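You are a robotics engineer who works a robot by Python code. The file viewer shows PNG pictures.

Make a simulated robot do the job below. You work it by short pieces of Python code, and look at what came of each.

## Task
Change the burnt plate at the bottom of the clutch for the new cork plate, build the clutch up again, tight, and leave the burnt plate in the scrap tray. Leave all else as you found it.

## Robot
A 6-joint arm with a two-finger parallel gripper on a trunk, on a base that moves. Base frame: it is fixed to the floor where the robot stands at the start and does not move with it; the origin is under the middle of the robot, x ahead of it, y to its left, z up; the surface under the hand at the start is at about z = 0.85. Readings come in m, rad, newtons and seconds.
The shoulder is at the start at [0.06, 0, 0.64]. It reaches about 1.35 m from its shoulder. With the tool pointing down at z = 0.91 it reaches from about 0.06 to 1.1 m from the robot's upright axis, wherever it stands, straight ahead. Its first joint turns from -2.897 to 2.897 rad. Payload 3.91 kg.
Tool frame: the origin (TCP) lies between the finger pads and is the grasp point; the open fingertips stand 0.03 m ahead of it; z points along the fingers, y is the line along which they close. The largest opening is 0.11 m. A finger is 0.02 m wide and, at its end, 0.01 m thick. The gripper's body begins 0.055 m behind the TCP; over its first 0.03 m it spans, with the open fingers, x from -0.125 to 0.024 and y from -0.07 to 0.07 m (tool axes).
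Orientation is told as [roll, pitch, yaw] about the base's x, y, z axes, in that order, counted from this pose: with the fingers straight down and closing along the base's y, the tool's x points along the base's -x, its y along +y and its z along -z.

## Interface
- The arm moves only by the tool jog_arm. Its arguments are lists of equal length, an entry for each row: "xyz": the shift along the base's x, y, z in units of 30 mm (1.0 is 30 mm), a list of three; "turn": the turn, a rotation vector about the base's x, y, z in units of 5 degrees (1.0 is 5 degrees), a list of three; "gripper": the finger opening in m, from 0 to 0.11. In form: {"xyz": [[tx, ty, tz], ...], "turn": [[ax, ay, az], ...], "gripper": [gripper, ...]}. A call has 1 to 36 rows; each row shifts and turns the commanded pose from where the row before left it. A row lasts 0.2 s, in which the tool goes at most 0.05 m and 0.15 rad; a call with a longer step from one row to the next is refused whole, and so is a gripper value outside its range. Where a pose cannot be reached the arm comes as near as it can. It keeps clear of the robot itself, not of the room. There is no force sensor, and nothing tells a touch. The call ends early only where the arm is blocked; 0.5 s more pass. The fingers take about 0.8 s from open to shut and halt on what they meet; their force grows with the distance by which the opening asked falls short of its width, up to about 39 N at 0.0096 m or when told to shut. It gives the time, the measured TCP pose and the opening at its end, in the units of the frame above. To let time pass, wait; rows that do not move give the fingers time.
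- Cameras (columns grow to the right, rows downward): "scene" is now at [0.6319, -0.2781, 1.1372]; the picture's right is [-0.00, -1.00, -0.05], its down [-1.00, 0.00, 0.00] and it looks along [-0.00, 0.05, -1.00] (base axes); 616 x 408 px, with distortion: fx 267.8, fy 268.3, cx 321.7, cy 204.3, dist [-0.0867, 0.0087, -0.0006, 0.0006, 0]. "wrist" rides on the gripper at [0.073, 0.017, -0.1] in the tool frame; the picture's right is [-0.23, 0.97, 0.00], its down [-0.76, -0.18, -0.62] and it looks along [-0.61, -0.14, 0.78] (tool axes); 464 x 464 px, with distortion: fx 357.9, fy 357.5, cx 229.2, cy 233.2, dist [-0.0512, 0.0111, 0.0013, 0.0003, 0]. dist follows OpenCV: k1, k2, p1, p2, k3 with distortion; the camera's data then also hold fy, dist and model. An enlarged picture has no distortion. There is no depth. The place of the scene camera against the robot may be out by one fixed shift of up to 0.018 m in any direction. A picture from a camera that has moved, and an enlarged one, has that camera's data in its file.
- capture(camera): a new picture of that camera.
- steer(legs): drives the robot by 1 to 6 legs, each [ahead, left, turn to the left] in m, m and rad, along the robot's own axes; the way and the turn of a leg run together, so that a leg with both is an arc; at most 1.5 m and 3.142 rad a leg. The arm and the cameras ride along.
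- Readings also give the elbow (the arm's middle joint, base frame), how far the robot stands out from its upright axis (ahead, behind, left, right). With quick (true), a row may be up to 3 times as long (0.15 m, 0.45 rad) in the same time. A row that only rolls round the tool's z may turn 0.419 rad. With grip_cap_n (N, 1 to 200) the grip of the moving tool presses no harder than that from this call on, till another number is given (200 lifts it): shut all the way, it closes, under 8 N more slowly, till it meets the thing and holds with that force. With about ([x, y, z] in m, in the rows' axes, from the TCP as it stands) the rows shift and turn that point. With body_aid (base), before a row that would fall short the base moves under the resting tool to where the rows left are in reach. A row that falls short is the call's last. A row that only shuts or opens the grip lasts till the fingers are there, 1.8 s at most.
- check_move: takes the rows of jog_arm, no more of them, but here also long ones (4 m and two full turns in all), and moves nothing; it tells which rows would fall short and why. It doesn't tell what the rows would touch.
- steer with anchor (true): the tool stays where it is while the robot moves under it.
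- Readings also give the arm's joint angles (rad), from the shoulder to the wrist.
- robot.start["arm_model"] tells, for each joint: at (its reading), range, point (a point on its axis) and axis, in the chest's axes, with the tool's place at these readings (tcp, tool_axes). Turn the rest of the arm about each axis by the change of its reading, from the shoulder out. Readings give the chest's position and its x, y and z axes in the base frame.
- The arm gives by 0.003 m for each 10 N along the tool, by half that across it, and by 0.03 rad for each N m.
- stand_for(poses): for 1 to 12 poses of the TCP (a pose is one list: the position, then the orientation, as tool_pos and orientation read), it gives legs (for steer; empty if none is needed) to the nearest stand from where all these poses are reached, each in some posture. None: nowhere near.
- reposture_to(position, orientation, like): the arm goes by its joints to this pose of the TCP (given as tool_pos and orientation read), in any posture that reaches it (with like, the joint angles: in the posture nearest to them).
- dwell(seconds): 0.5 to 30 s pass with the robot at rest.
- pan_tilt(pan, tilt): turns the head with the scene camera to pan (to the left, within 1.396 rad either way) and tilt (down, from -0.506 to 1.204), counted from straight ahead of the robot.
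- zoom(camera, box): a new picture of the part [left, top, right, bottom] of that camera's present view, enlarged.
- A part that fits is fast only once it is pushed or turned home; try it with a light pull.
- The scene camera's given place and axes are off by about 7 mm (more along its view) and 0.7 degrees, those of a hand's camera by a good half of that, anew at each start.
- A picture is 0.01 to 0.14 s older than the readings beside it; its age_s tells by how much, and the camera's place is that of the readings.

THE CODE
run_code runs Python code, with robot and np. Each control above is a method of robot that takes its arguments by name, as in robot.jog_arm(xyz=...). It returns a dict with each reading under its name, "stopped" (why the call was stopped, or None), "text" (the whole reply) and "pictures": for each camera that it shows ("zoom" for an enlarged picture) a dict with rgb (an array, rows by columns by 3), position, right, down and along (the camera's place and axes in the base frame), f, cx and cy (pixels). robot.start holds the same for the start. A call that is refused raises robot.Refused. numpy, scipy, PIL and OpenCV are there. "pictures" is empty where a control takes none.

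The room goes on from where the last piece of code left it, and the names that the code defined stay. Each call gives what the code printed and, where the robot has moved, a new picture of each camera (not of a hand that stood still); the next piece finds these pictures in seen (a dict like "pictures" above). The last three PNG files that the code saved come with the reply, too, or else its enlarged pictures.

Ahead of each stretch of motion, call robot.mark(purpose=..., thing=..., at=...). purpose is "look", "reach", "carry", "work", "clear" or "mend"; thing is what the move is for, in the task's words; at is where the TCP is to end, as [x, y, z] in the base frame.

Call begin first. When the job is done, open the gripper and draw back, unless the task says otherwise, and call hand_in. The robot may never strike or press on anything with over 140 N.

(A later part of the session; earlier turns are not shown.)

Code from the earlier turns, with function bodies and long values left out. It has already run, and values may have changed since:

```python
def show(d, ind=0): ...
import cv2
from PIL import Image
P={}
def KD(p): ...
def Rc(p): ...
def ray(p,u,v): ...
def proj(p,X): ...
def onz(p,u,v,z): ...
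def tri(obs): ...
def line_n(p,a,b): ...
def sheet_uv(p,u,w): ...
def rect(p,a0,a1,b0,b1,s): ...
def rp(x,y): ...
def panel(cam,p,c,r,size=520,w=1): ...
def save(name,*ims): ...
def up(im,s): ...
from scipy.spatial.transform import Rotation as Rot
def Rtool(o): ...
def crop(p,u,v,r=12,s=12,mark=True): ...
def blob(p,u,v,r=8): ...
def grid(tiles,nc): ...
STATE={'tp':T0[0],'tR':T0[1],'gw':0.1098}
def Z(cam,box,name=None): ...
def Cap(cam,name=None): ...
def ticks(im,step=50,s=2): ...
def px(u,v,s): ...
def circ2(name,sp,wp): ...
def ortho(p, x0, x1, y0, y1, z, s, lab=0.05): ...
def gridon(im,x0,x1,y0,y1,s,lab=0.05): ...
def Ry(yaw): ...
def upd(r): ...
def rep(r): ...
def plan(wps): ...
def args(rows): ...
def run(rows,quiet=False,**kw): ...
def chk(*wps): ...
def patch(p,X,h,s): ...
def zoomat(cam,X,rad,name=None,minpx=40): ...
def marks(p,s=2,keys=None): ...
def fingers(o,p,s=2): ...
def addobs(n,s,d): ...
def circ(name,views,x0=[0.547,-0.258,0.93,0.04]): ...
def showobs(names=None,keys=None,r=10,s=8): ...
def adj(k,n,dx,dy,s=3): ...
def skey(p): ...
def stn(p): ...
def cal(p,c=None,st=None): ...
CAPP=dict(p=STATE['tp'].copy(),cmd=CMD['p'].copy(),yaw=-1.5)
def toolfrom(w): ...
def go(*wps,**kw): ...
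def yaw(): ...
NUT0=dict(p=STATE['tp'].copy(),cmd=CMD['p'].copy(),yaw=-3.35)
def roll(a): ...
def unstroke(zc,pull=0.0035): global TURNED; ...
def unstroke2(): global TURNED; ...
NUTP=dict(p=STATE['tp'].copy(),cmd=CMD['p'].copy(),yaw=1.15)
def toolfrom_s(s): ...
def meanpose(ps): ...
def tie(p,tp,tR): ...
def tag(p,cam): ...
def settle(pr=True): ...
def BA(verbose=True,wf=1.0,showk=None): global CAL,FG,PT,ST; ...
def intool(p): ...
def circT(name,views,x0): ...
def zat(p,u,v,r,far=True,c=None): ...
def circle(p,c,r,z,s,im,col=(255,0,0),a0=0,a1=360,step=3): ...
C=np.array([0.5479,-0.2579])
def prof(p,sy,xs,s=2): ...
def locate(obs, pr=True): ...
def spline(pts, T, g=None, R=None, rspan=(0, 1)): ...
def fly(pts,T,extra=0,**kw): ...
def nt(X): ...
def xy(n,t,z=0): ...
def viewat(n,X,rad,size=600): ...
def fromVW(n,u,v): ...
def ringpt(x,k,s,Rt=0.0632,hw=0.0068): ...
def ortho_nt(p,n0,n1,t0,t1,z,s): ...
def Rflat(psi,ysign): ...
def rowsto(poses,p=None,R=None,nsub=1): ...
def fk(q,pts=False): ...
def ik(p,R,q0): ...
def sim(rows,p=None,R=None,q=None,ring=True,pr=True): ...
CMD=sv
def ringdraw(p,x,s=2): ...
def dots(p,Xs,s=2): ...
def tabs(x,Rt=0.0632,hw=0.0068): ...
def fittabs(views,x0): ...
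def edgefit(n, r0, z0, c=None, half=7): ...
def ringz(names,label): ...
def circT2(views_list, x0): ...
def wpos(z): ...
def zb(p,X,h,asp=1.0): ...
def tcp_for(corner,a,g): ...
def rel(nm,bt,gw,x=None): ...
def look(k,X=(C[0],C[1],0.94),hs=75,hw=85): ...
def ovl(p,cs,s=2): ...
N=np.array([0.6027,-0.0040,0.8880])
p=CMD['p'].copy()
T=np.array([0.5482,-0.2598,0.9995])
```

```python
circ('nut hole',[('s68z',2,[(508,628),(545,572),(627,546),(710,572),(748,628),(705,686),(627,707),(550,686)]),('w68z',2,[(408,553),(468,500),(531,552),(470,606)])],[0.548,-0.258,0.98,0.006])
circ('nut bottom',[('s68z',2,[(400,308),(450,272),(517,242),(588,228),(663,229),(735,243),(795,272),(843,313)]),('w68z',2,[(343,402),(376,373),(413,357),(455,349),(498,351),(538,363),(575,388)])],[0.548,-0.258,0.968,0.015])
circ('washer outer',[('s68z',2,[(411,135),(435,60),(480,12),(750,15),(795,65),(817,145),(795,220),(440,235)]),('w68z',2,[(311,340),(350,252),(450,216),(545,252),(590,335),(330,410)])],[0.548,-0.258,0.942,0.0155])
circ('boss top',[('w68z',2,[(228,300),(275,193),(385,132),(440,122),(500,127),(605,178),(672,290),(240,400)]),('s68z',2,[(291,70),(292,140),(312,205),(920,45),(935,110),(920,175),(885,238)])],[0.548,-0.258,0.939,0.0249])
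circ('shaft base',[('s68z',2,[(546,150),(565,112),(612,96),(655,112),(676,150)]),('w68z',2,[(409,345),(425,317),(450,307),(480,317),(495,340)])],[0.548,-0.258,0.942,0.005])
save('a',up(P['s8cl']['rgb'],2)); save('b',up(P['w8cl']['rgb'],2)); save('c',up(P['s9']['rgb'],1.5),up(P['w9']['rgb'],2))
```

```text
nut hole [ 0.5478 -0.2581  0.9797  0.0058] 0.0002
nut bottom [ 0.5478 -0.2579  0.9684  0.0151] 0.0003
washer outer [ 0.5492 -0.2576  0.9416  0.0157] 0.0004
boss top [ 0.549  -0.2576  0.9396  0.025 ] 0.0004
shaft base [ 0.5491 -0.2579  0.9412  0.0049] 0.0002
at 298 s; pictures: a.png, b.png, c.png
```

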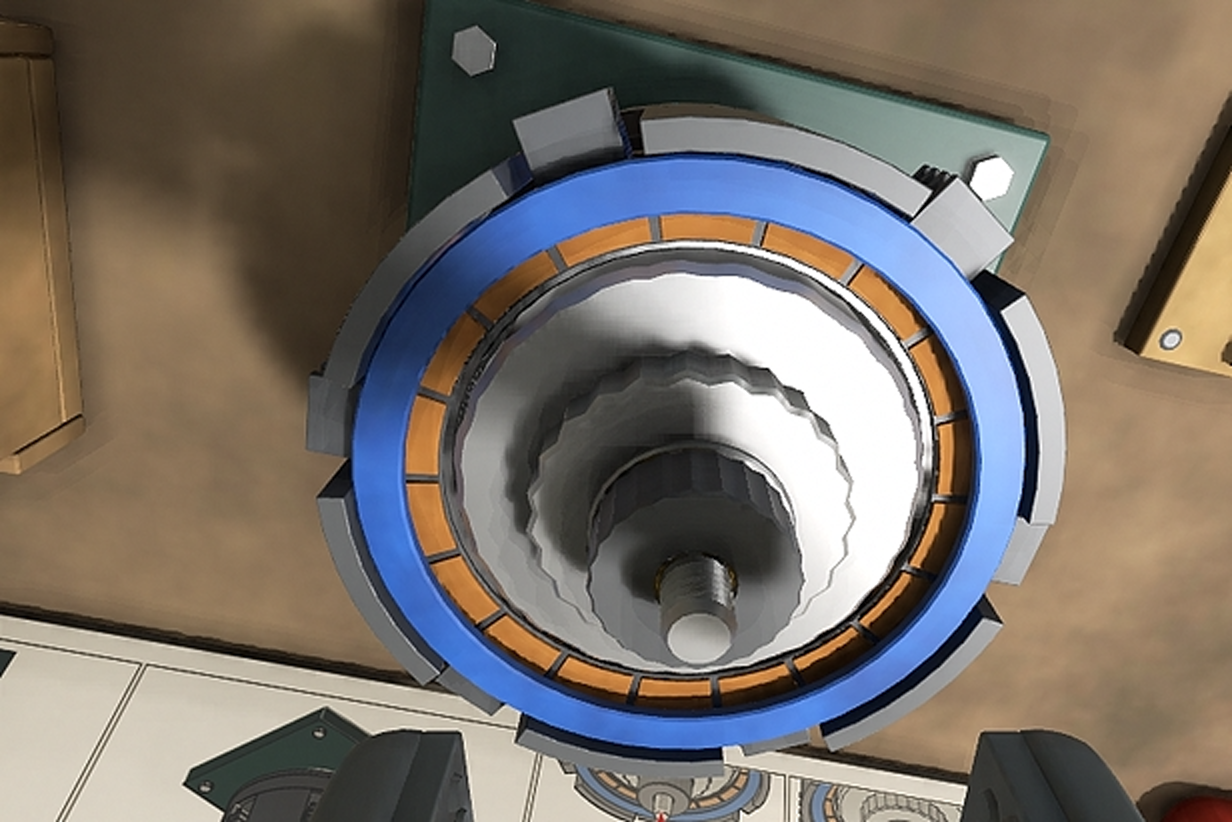

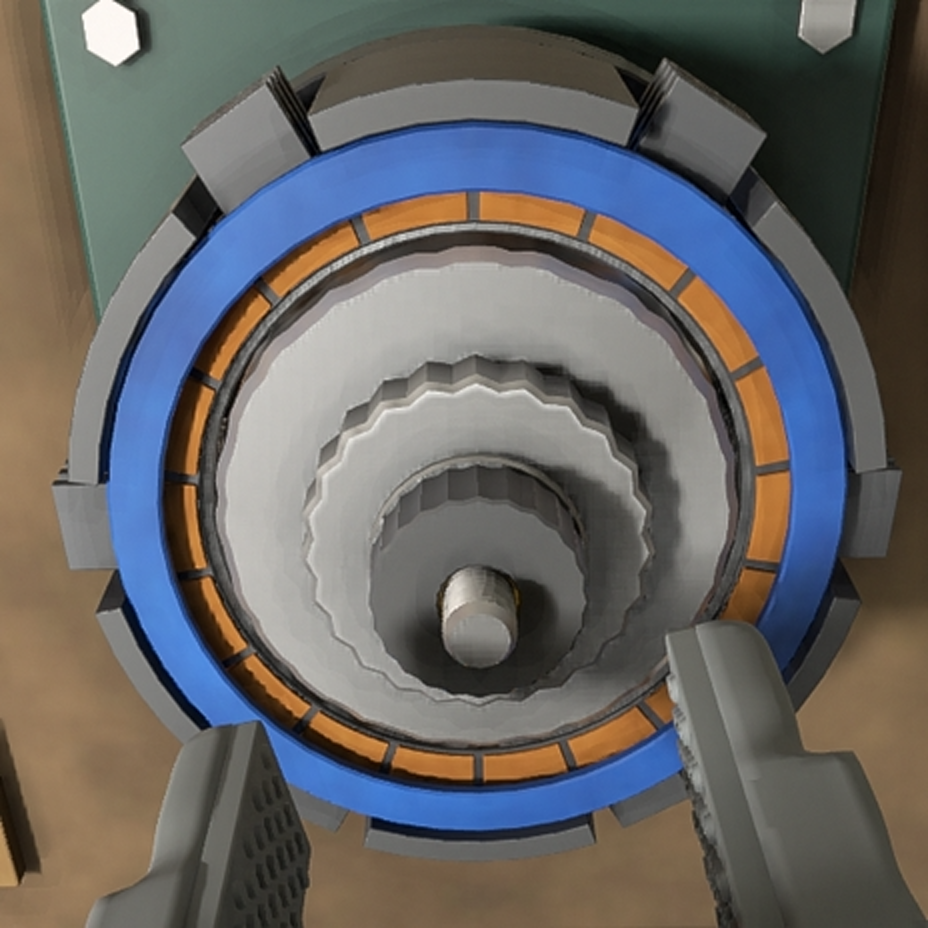

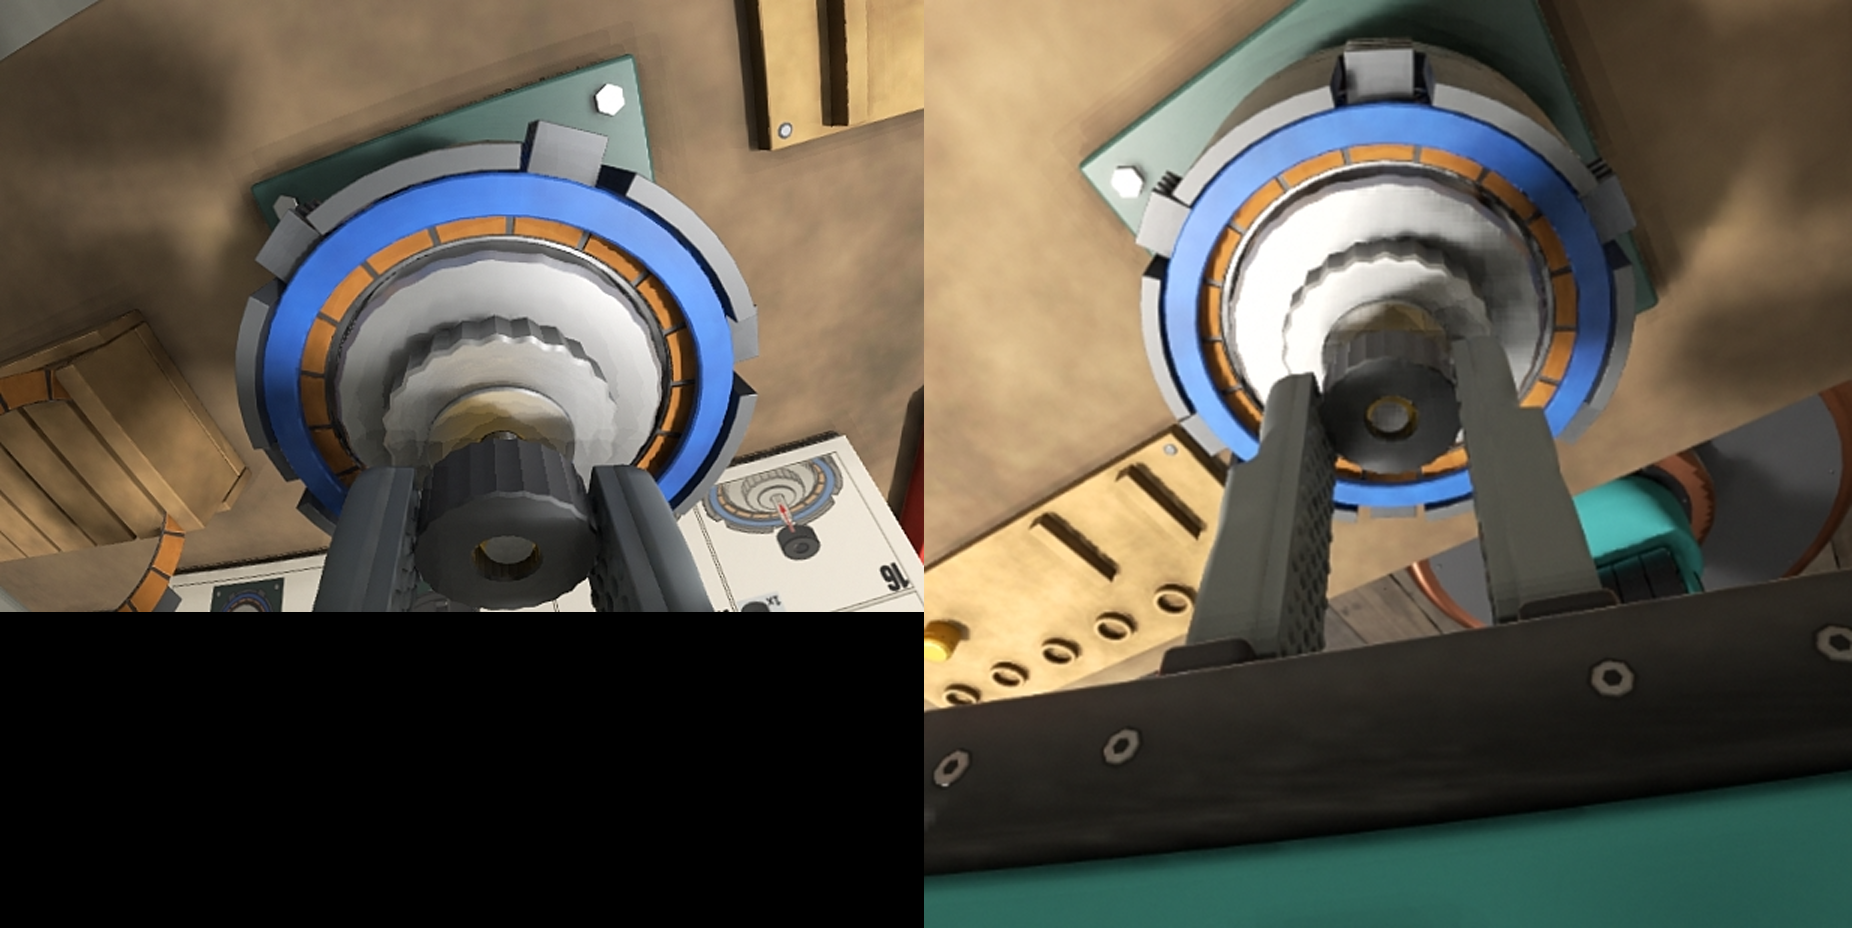

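```python
circ('old nut top',[('s8cl',2,[(591,575),(802,575),(695,503),(697,667)]),('w8cl',2,[(373,595),(584,595),(478,500),(480,694)])],[0.548,-0.258,0.953,0.0146])
circ('old shaft top',[('s8cl',2,[(668,638),(731,638),(699,612),(699,665)]),('w8cl',2,[(447,640),(510,640),(478,612),(478,668)])],[0.548,-0.258,0.965,0.004])
circ('old boss top',[('s8cl',2,[(537,500),(852,535),(690,381),(575,425)]),('w8cl',2,[(311,530),(647,550),(478,385),(485,704)])],[0.548,-0.258,0.939,0.025])
go(dict(d=[0.0010,0.0,-0.002],n=1),dict(d=[0,0,-0.007],n=3))
if STATE['tp'][2]-CMD['p'][2]<0.0028:
    go(dict(d=[0,0,-0.012],n=4))
look(69,X=(C[0],C[1],0.952),hs=80,hw=100)
```

```text
old nut top [ 0.5483 -0.2582  0.9541  0.0143] 0.0006
old shaft top [ 0.548  -0.2581  0.9644  0.0041] 0.0003
old boss top [ 0.548  -0.258   0.9395  0.0246] 0.0004
t 299.2 pos [ 0.5486 -0.2586  0.9918] ori [0.003, -0.004, 2.4] gw 0.0286 err mm [-0.6  1.2  1.3] rot [0.    0.005 0.   ] q7 -2.887 stopped None
  settled [ 0.5485 -0.2583  0.9926] err mm [-0.7  1.5  2.1] rot [0.001 0.003 0.   ]
t 300.4 pos [ 0.5471 -0.2584  0.9812] ori [0.003, -0.002, 2.4] gw 0.0285 err mm [-2.1  1.4  2.7] rot [-0.001  0.004  0.   ] q7 -2.887 stopped None
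  settled [ 0.548  -0.2581  0.9815] err mm [-1.2  1.7  3. ] rot [0.    0.001 0.   ]
at 300 s; pictures: scene, wrist, a.png, b.png
```

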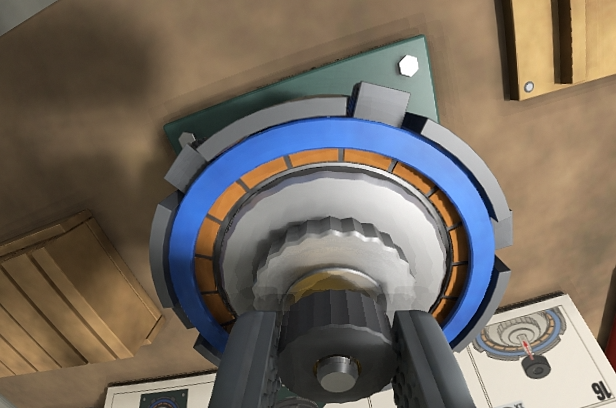

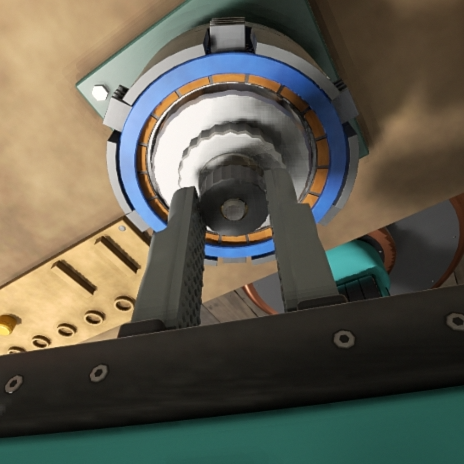

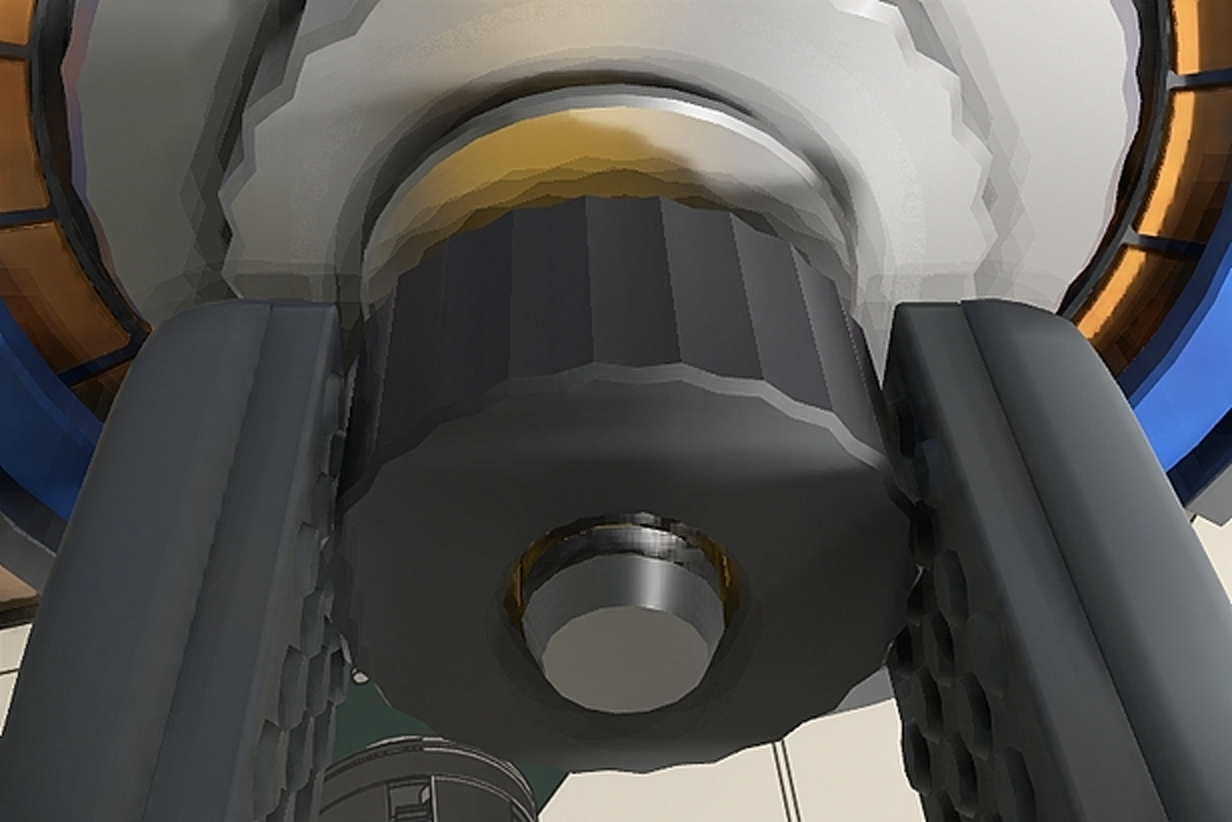

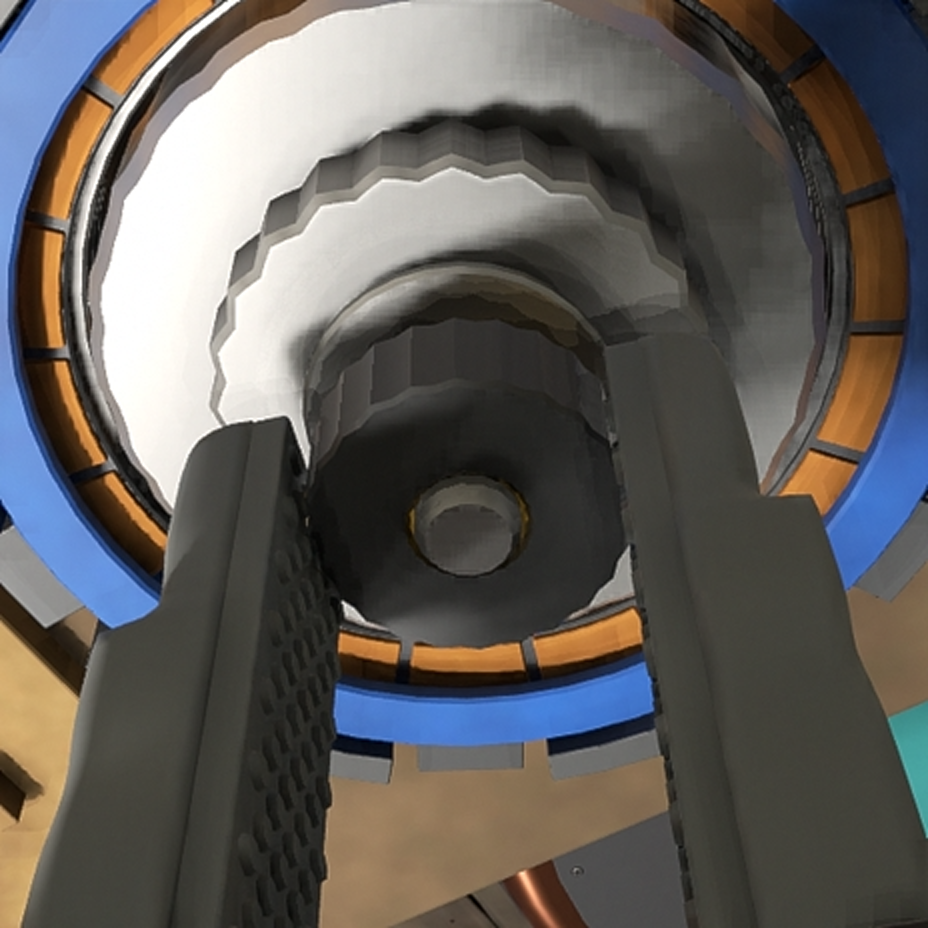

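```python
def gapnut(k,sh,nh):
    a=circT('shaft top',[('s%sz'%k,2,sh[0]),('w%sz'%k,2,sh[1])],[0,0,0.017,0.004]); 
    b=circT('nut top',[('s%sz'%k,2,nh[0]),('w%sz'%k,2,nh[1])],[0,0,0.02,0.0146]); print('shaft stands out mm',round(1000*(b[2]-a[2]),1))
gapnut(69,([(541,660),(712,660),(627,605),(627,714)],[(427,540),(512,540),(469,504),(469,576)]),([(350,510),(432,432),(594,382),(680,383),(828,425),(890,490),(640,772),(830,705),(430,735)],[(345,432),(420,395),(510,392),(585,430),(480,646),(380,625),(570,620)]))
robot.mark(purpose='work',thing='nut',at=[0.548,-0.258,0.9745])
go(dict(dyaw=-5.74,w=2.05,d=[-0.0006,0.0002,-0.0026]))
look(70,X=(C[0],C[1],0.952),hs=80,hw=100)
```

```text
shaft top [0.0002 0.0001 0.0174 0.004 ] 0.0001
nut top [-0.0002  0.0001  0.0204  0.0145] 0.0004
shaft stands out mm 2.9
t 303.8 pos [ 0.5485 -0.259   0.9768] ori [0.005, 0.001, 2.947] gw 0.0285 err mm [-0.1  0.6  0.9] rot [-0.005 -0.     0.004] q7 2.852 stopped None
  settled [ 0.5488 -0.2581  0.9779] err mm [0.2 1.5 2. ] rot [-0.005  0.     0.003]
at 304 s; pictures: scene, wrist, a.png, b.png
```

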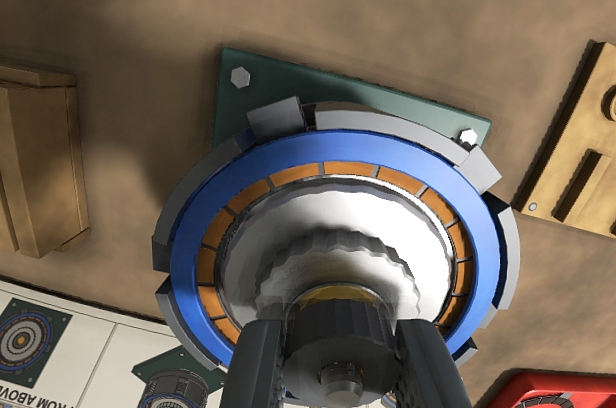

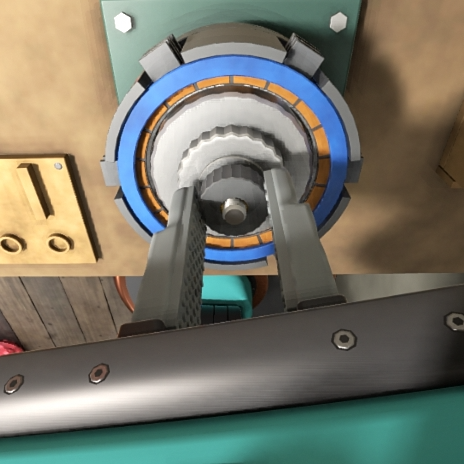

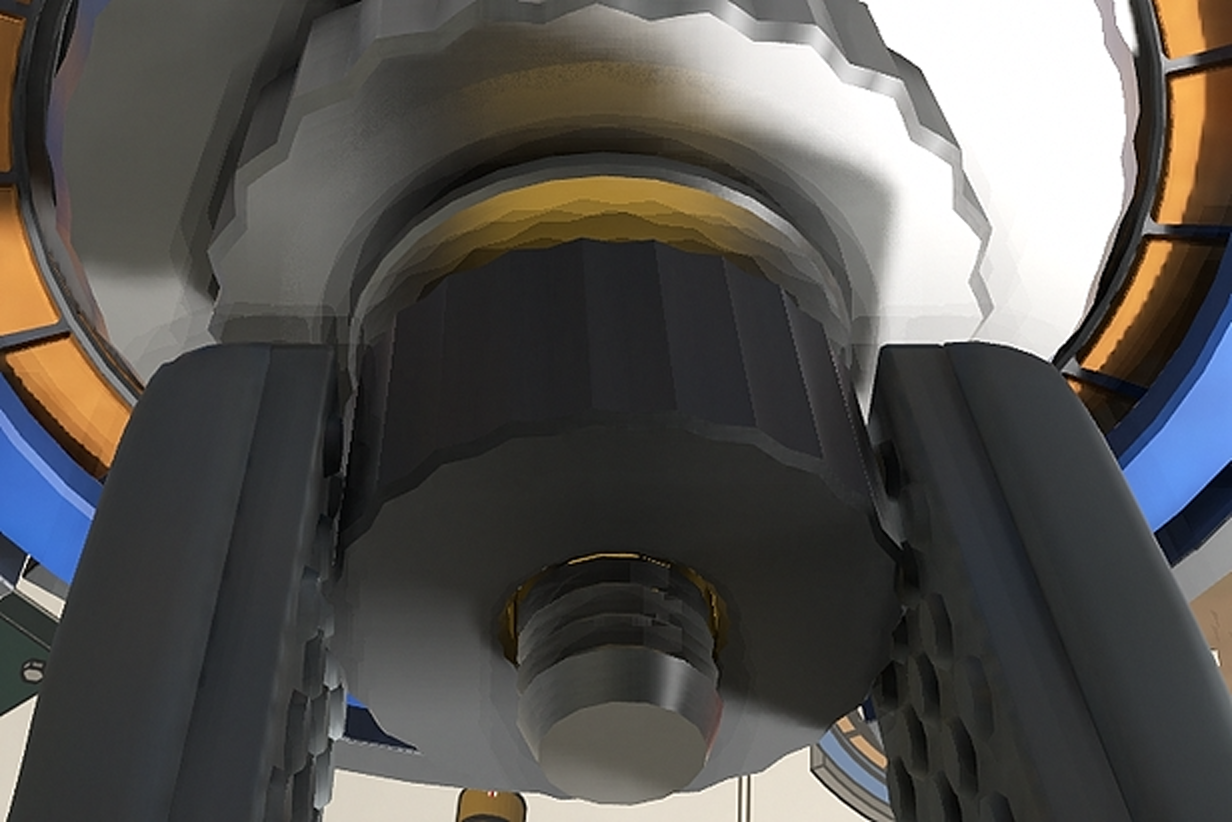

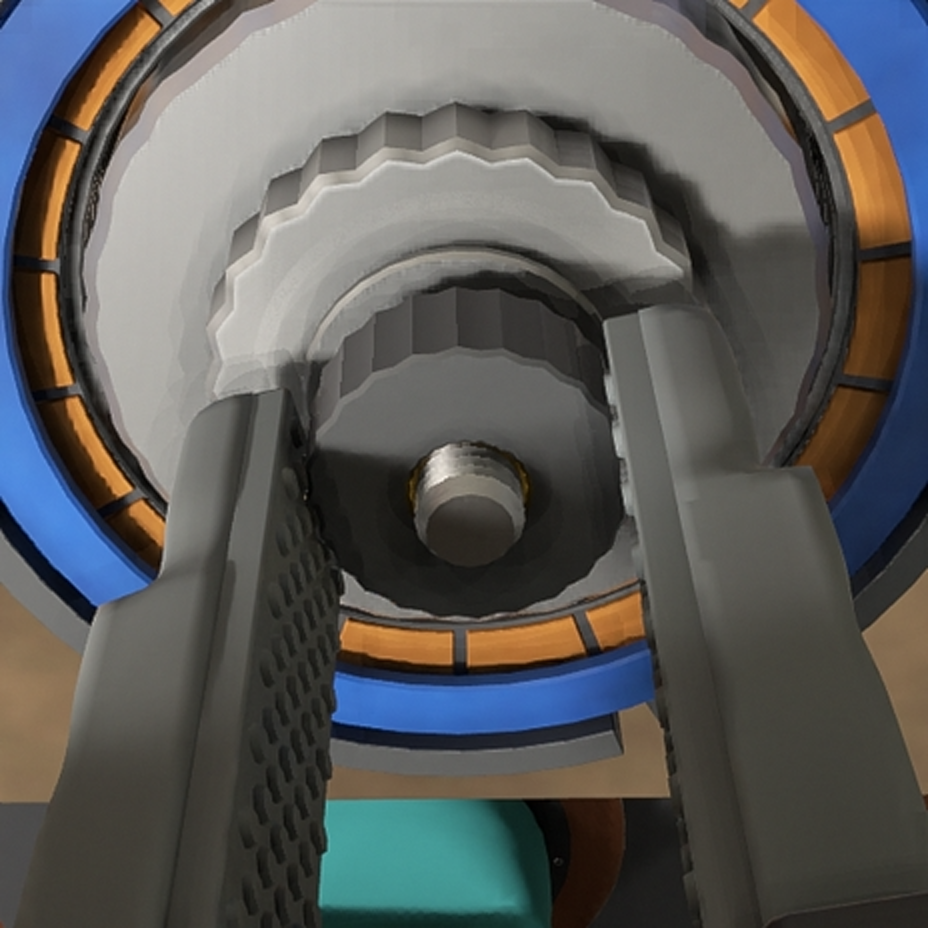

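```python
gapnut(70,([(537,755),(706,752),(620,701),(622,804)],[(426,530),(513,528),(469,493),(470,566)]),([(350,545),(425,480),(590,428),(675,428),(815,470),(878,535),(820,740),(440,780)],[(343,397),(416,357),(505,355),(580,390),(485,616),(385,595),(572,585)]))
```

```text
shaft top [0.     0.0001 0.015  0.0039] 0.0002
nut top [0.0003 0.0002 0.0207 0.0147] 0.0005
shaft stands out mm 5.7
at 304 s; pictures: none, as the robot has not moved
```

```python
def stroke(up_=0.0,a=5.74,dn=None):
    dn=0.0015*a/(2*np.pi) if dn is None else dn
    return [dict(g=0.04,n=1),dict(dyaw=5.74,w=2.05,d=[0.0005,-0.0002,up_]),dict(n=1),dict(g=0.0,n=1),dict(dyaw=-a,w=2.05,d=[-0.0005,0.0002,-dn])]
go(*stroke(0.0015))
go(*stroke())
look(71,X=(C[0],C[1],0.952),hs=80,hw=100)
```

```text
t 311.4 pos [ 0.5473 -0.258   0.9777] ori [0.003, -0.004, 2.948] gw 0.0271 err mm [-1.3  1.6  1.7] rot [-0.002  0.005  0.005] q7 2.85 stopped None
  settled [ 0.5488 -0.2586  0.9778] err mm [0.2 1.  1.8] rot [-0.002  0.003  0.005]
t 319.0 pos [ 0.5474 -0.2575  0.9768] ori [0.002, 0.003, 2.943] gw 0.0287 err mm [-1.2  2.1  2.1] rot [-0.003 -0.003 -0.   ] q7 2.854 stopped None
  settled [ 0.5485 -0.2578  0.9769] err mm [-0.1  1.8  2.2] rot [-0.003 -0.004 -0.   ]
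at 319 s; pictures: scene, wrist, a.png, b.png
```

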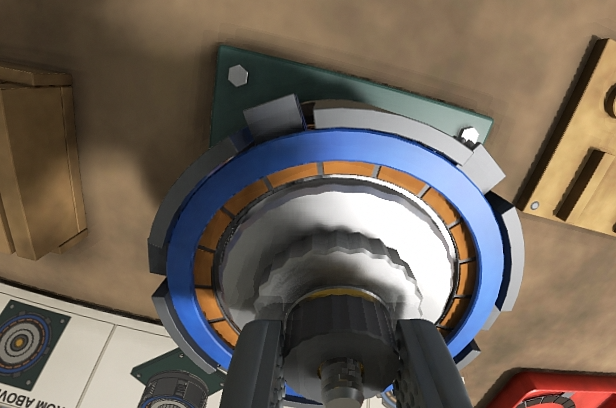

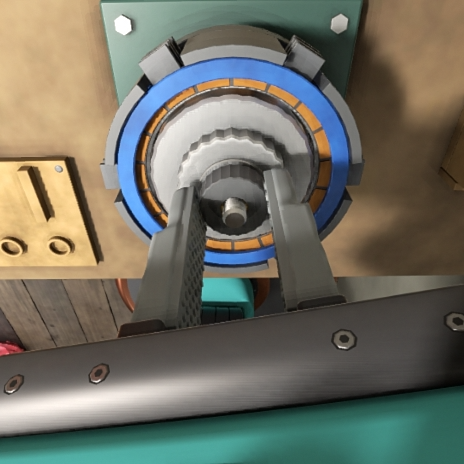

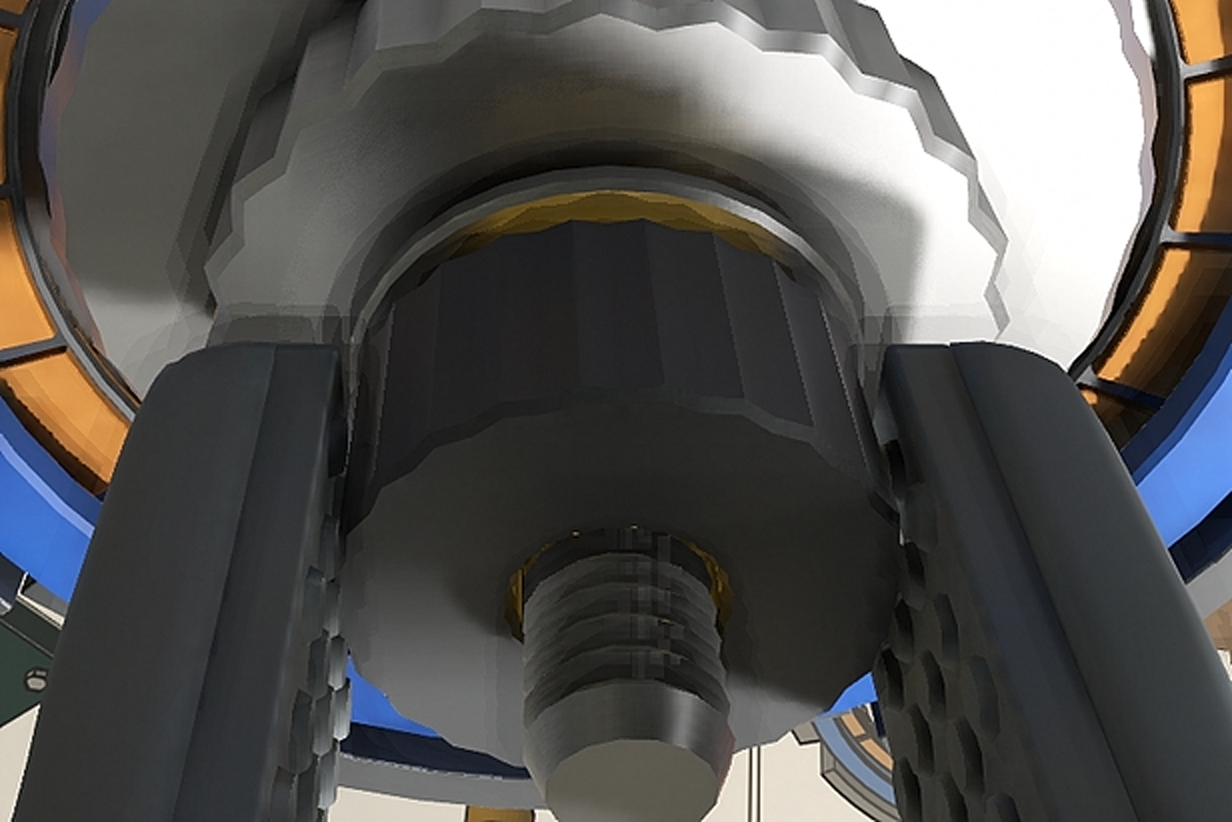

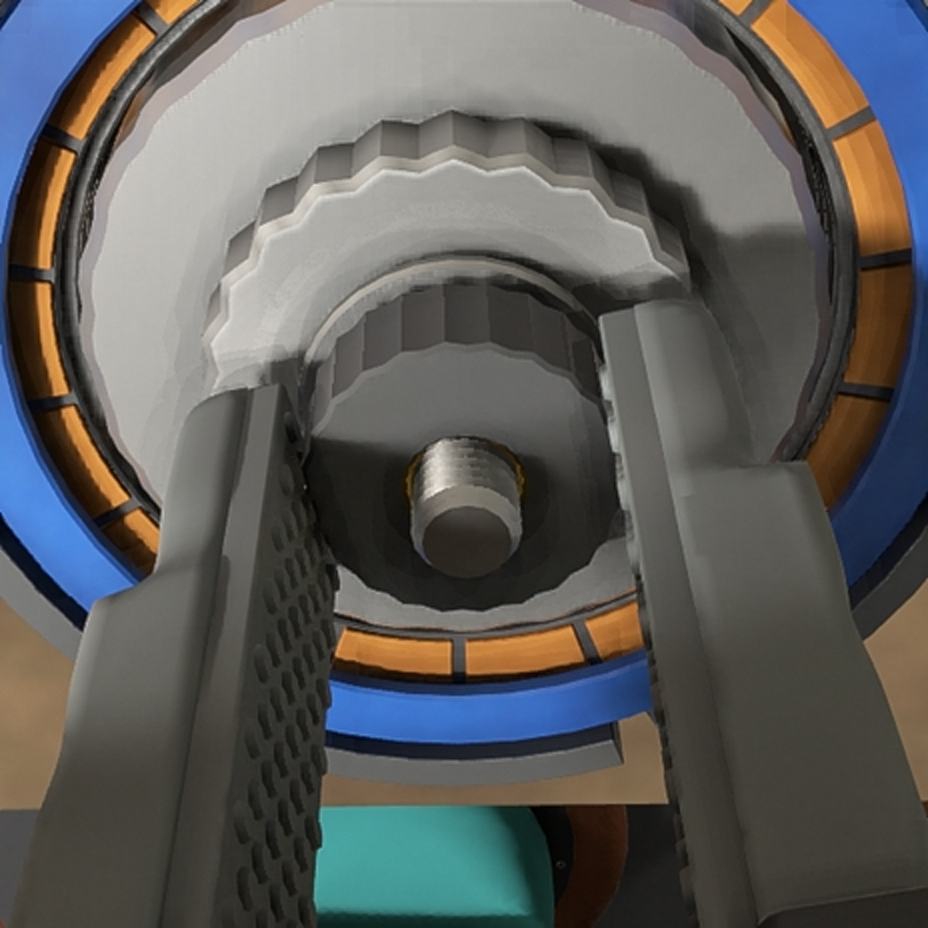

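```python
gapnut(71,([(545,795),(717,790),(632,739),(580,753),(685,752)],[(423,542),(511,541),(467,505),(468,577)]),([(350,535),(425,448),(500,417),(585,404),(668,404),(742,417),(862,490),(820,712),(440,748)],[(335,400),(368,371),(410,353),(500,351),(573,382),(482,611),(385,593),(568,578)]))
circT('nut bottom',[('s71z',2,[(393,307),(443,263),(505,235),(572,222),(643,222),(712,233),(775,260),(820,303)]),('w71z',2,[(335,335),(366,307),(405,290),(447,283),(490,286),(530,300),(565,323)])],[0,0,0.033,0.015])
circT('washer top',[('s71z',2,[(375,320),(440,248),(520,205),(610,190),(700,202),(780,245),(835,305)]),('w71z',2,[(330,335),(390,285),(450,268),(510,277),(565,305)])],[0,0,0.035,0.0155])
```

```text
shaft top [-0.0004  0.0002  0.0131  0.0039] 0.0001
nut top [-0.0003  0.0002  0.0216  0.0147] 0.0004
shaft stands out mm 8.5
nut bottom [-0.0004 -0.0003  0.0334  0.0149] 0.0004
washer top [-0.0003 -0.0002  0.0357  0.0149] 0.0002
at 319 s; pictures: none, as the robot has not moved
```

```python
def yerr(): return Rot.from_matrix(STATE['tR']@CMD['R'].T).as_rotvec()[2]
go(*stroke())
if yerr()<0.015:
    w5=stroke(a=1.5); w5[-1]['w']=1.5
    go(*w5)
look(72,X=(C[0],C[1],0.952),hs=80,hw=100)
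```

```text
t 326.6 pos [ 0.548  -0.2587  0.9751] ori [0.003, 0.0, 2.946] gw 0.0284 err mm [-0.6  0.9  1.8] rot [-0.003  0.001  0.003] q7 2.854 stopped None
  settled [ 0.5486 -0.2582  0.975 ] err mm [0.  1.4 1.7] rot [-0.003 -0.     0.002]
t 332.4 pos [ 0.548  -0.2587  0.9755] ori [-0.002, 0.0, 0.901] gw 0.0267 err mm [-0.6  0.9  2.6] rot [-0.001 -0.002  0.001] q7 -1.386 stopped None
  settled [ 0.5478 -0.2581  0.9755] err mm [-0.8  1.5  2.6] rot [-0.002 -0.002  0.   ]
at 332 s; pictures: scene, wrist, a.png, b.png
```

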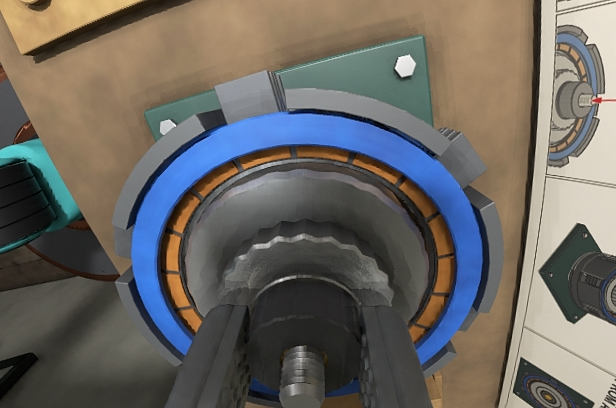

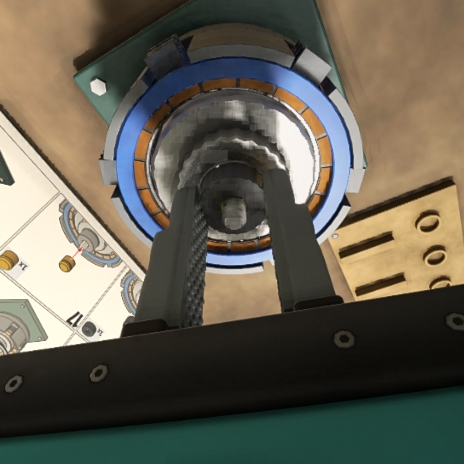

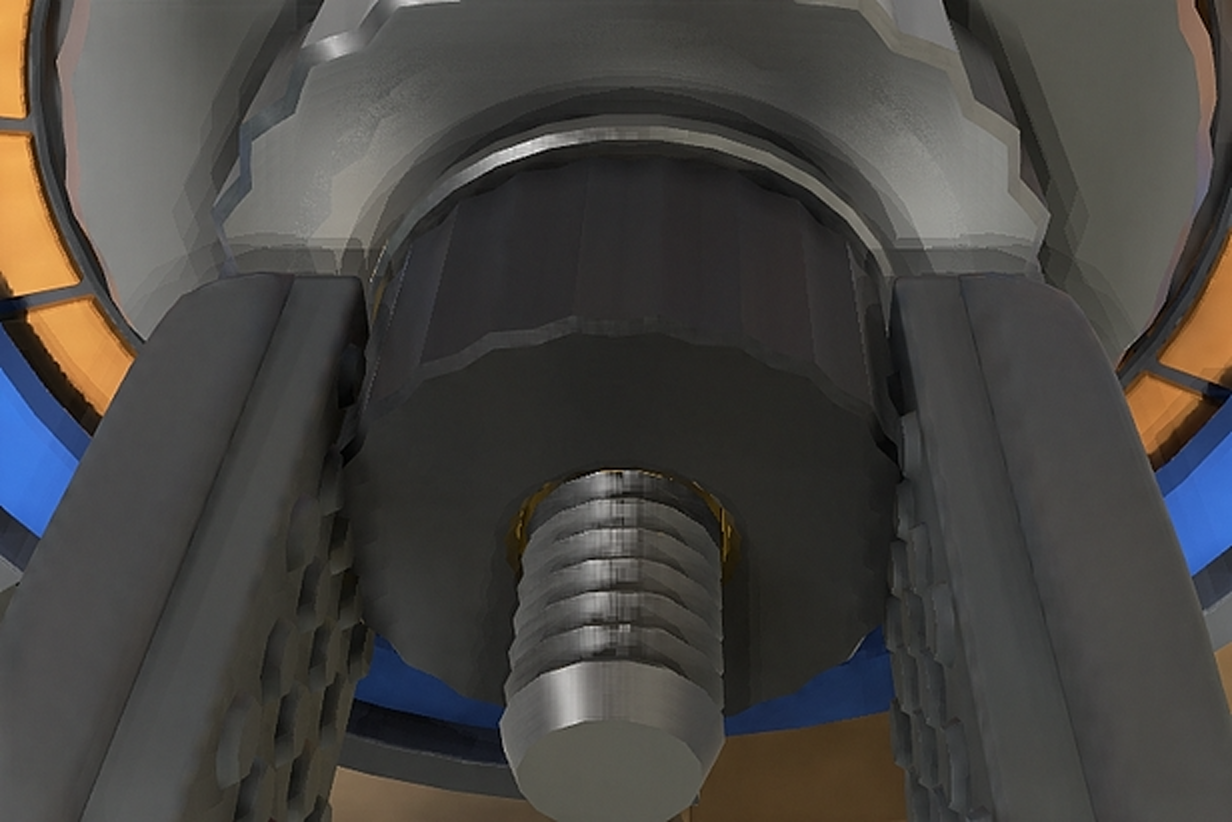

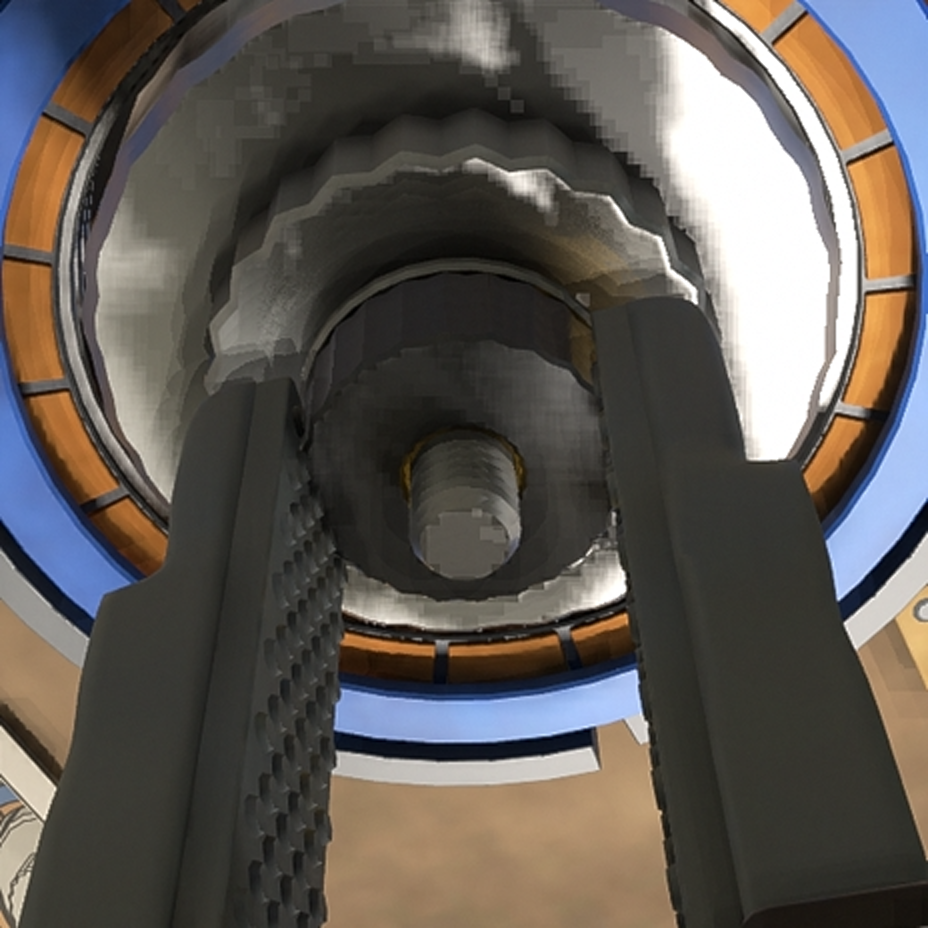

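```python
def nutview():
    w=Cap('wrist'); return Z('wrist',[183,150,283,250])['rgb']
log=[]; views=[nutview()]; tot=1.5
while tot<5.3:
    go(dict(dyaw=-0.4,w=1.0,d=[0,0,-0.0001]),quiet=True); tot+=0.4
    views.append(nutview()); print(round(tot,2),'yaw err',round(yerr(),4),'gw',STATE['gw'],'err',np.round(1000*(STATE['tp']-CMD['p']),1))
    if yerr()>0.012 or abs(STATE['gw']-0.0267)>0.0007: break
v=[np.clip(255*(x/255.)**0.6,0,255).astype(np.uint8) for x in views]
save('a',*v[-4:])
```

```text
1.9 yaw err 0.0042 gw 0.0267 err [-1.   1.9  2.3]
2.3 yaw err 0.0046 gw 0.0267 err [-1.   1.4  2.8]
2.7 yaw err 0.0087 gw 0.0267 err [-1.1  1.5  2.5]
3.1 yaw err 0.0095 gw 0.0267 err [-0.4  1.4  2.5]
3.5 yaw err 0.0086 gw 0.0267 err [-0.4  1.9  2.5]
3.9 yaw err 0.011 gw 0.0267 err [-0.6  1.8  2.4]
4.3 yaw err 0.0161 gw 0.0272 err [0.1 2.3 2.9]
at 339 s; pictures: scene, wrist, a.png
```

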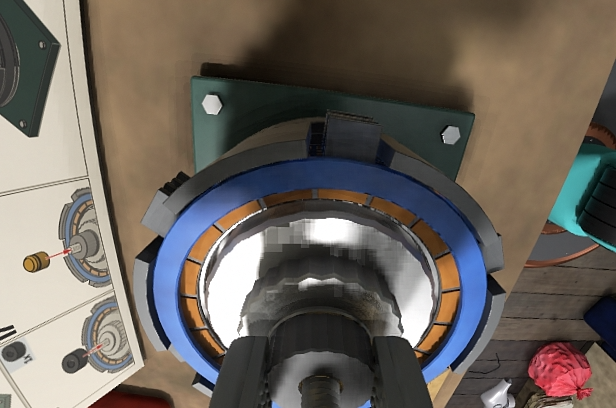

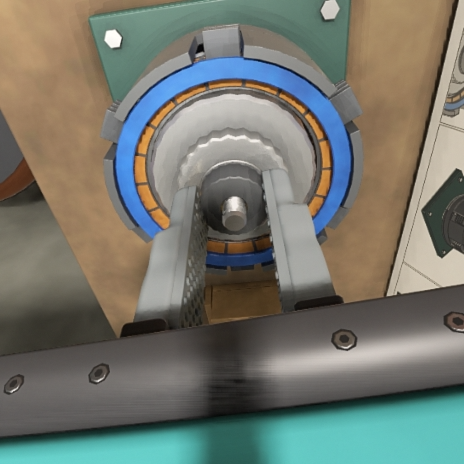

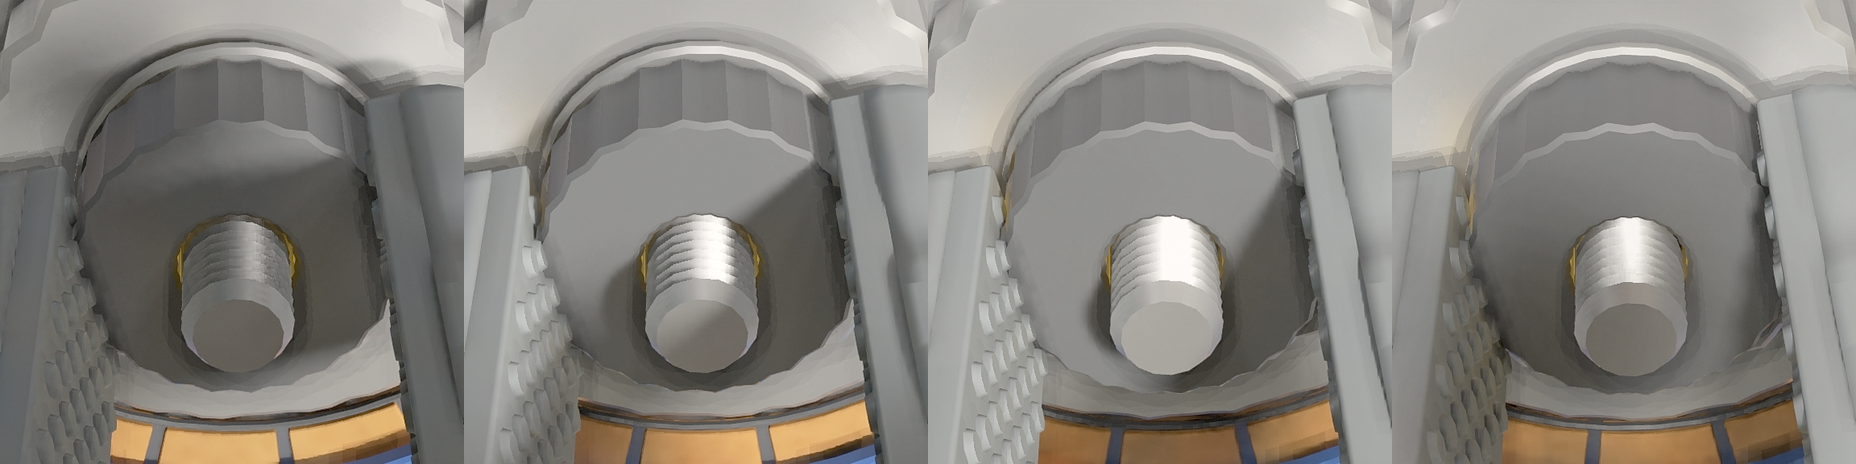

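```python
views=[nutview()]
for a in (0.1,0.1,0.1):
    go(dict(dyaw=-a,w=0.5),quiet=True); tot+=a
    views.append(nutview()); print(round(tot,2),'yaw err',round(yerr(),4),'gw',STATE['gw'],'err',np.round(1000*(STATE['tp']-CMD['p']),1))
v=[np.clip(255*(x/255.)**0.8,0,255).astype(np.uint8) for x in views]
Image.fromarray(np.vstack([up(x[20:190,40:424],3) for x in v])[:,:,:]).resize((922,1632)).save('a.png')
```

```text
4.4 yaw err 0.0184 gw 0.0272 err [-0.3  2.   2.9]
4.5 yaw err 0.0214 gw 0.0272 err [-0.5  1.9  2.6]
4.6 yaw err 0.0169 gw 0.0271 err [-0.2  2.1  2.9]
at 341 s; pictures: scene, wrist, a.png
```

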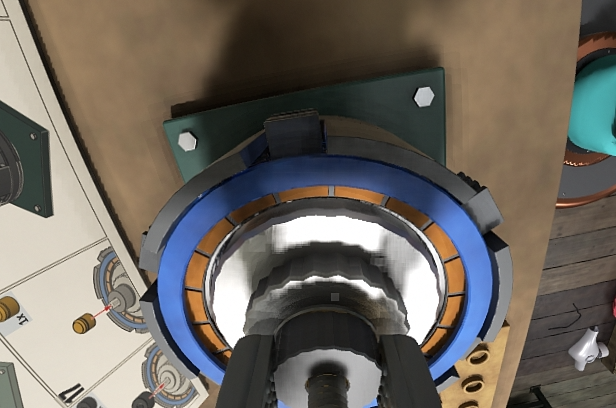

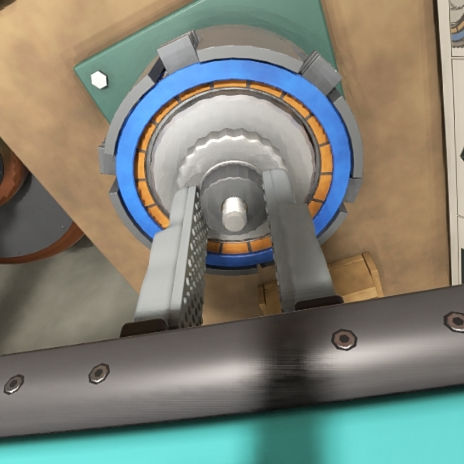

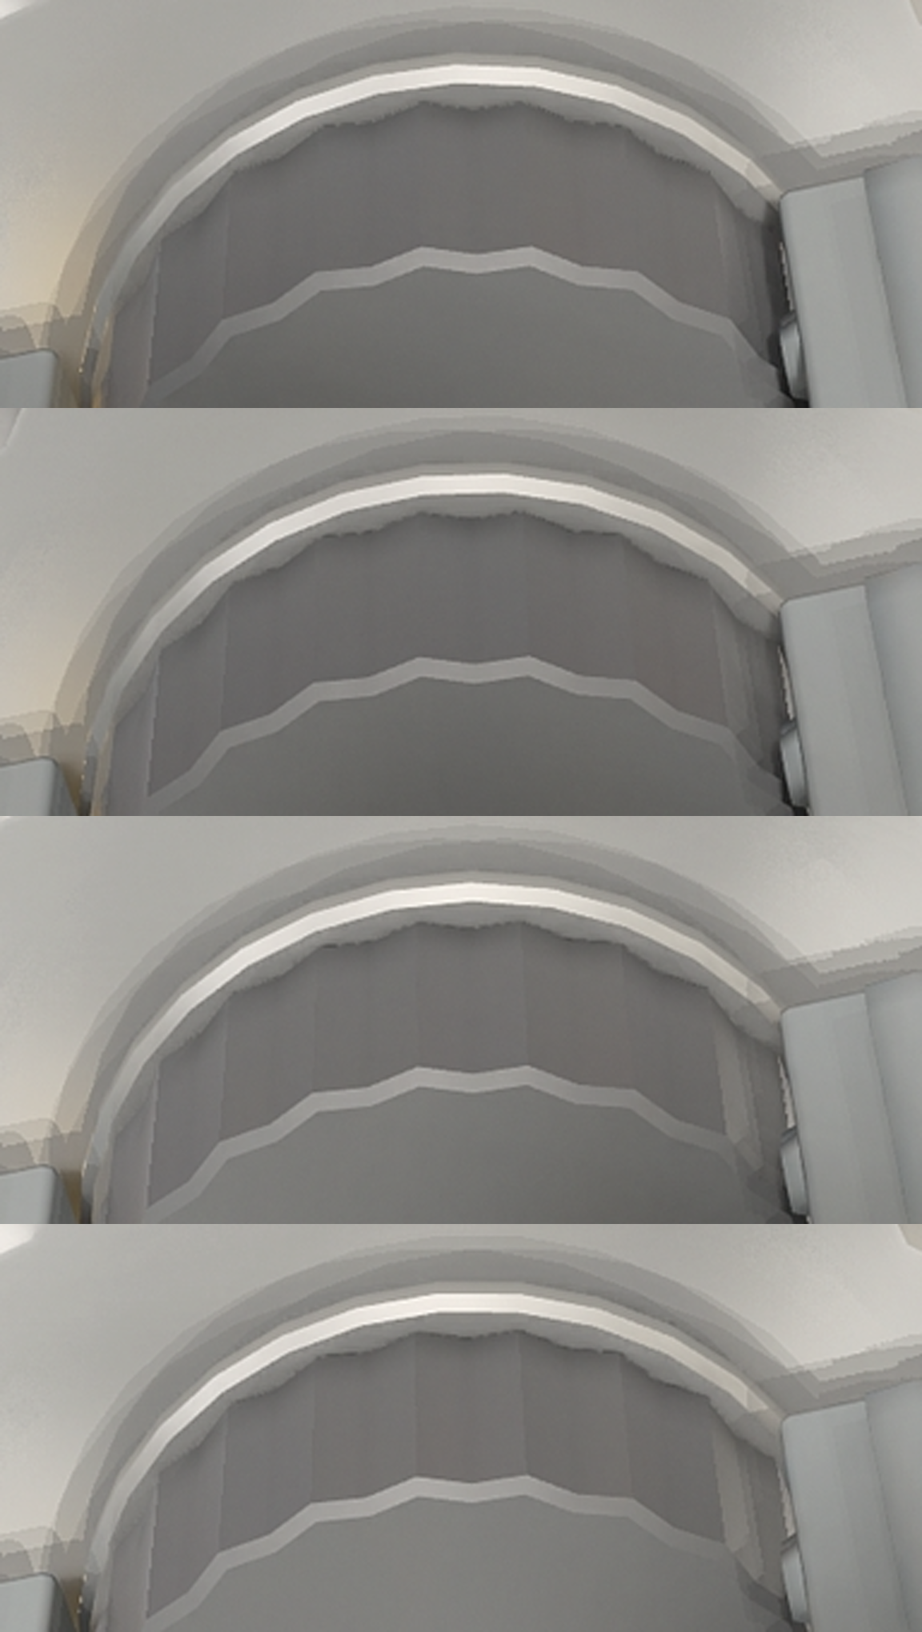

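```python
def knurl(im):
    g=cv2.GaussianBlur(im.astype(float).mean(2),(0,0),1.0)[112:150,150:330]
    hp=g-cv2.GaussianBlur(g,(0,0),5); return hp
views=[nutview()]; k0=knurl(views[0])
while tot<5.65:
    go(dict(dyaw=-0.13,w=0.65,d=[0,0,-0.00003]),quiet=True); tot+=0.13
    views.append(nutview()); k=knurl(views[-1]); cc=(k*k0).sum()/np.sqrt((k*k).sum()*(k0*k0).sum()); k0=k
    print(round(tot,2),'yaw err',round(yerr(),4),'gw',STATE['gw'],'err',np.round(1000*(STATE['tp']-CMD['p']),1),'same knurl',round(cc,2))
    if cc<0.6 or yerr()>0.05: break
v=[np.clip(255*(x/255.)**0.8,0,255).astype(np.uint8) for x in views[-4:]]
Image.fromarray(np.vstack([up(x[20:190,40:424],2) for x in v])).save('a.png')
```

```text
4.73 yaw err 0.0179 gw 0.0279 err [0.1 1.9 2.9] same knurl 0.37
at 342 s; pictures: scene, wrist, a.png
```

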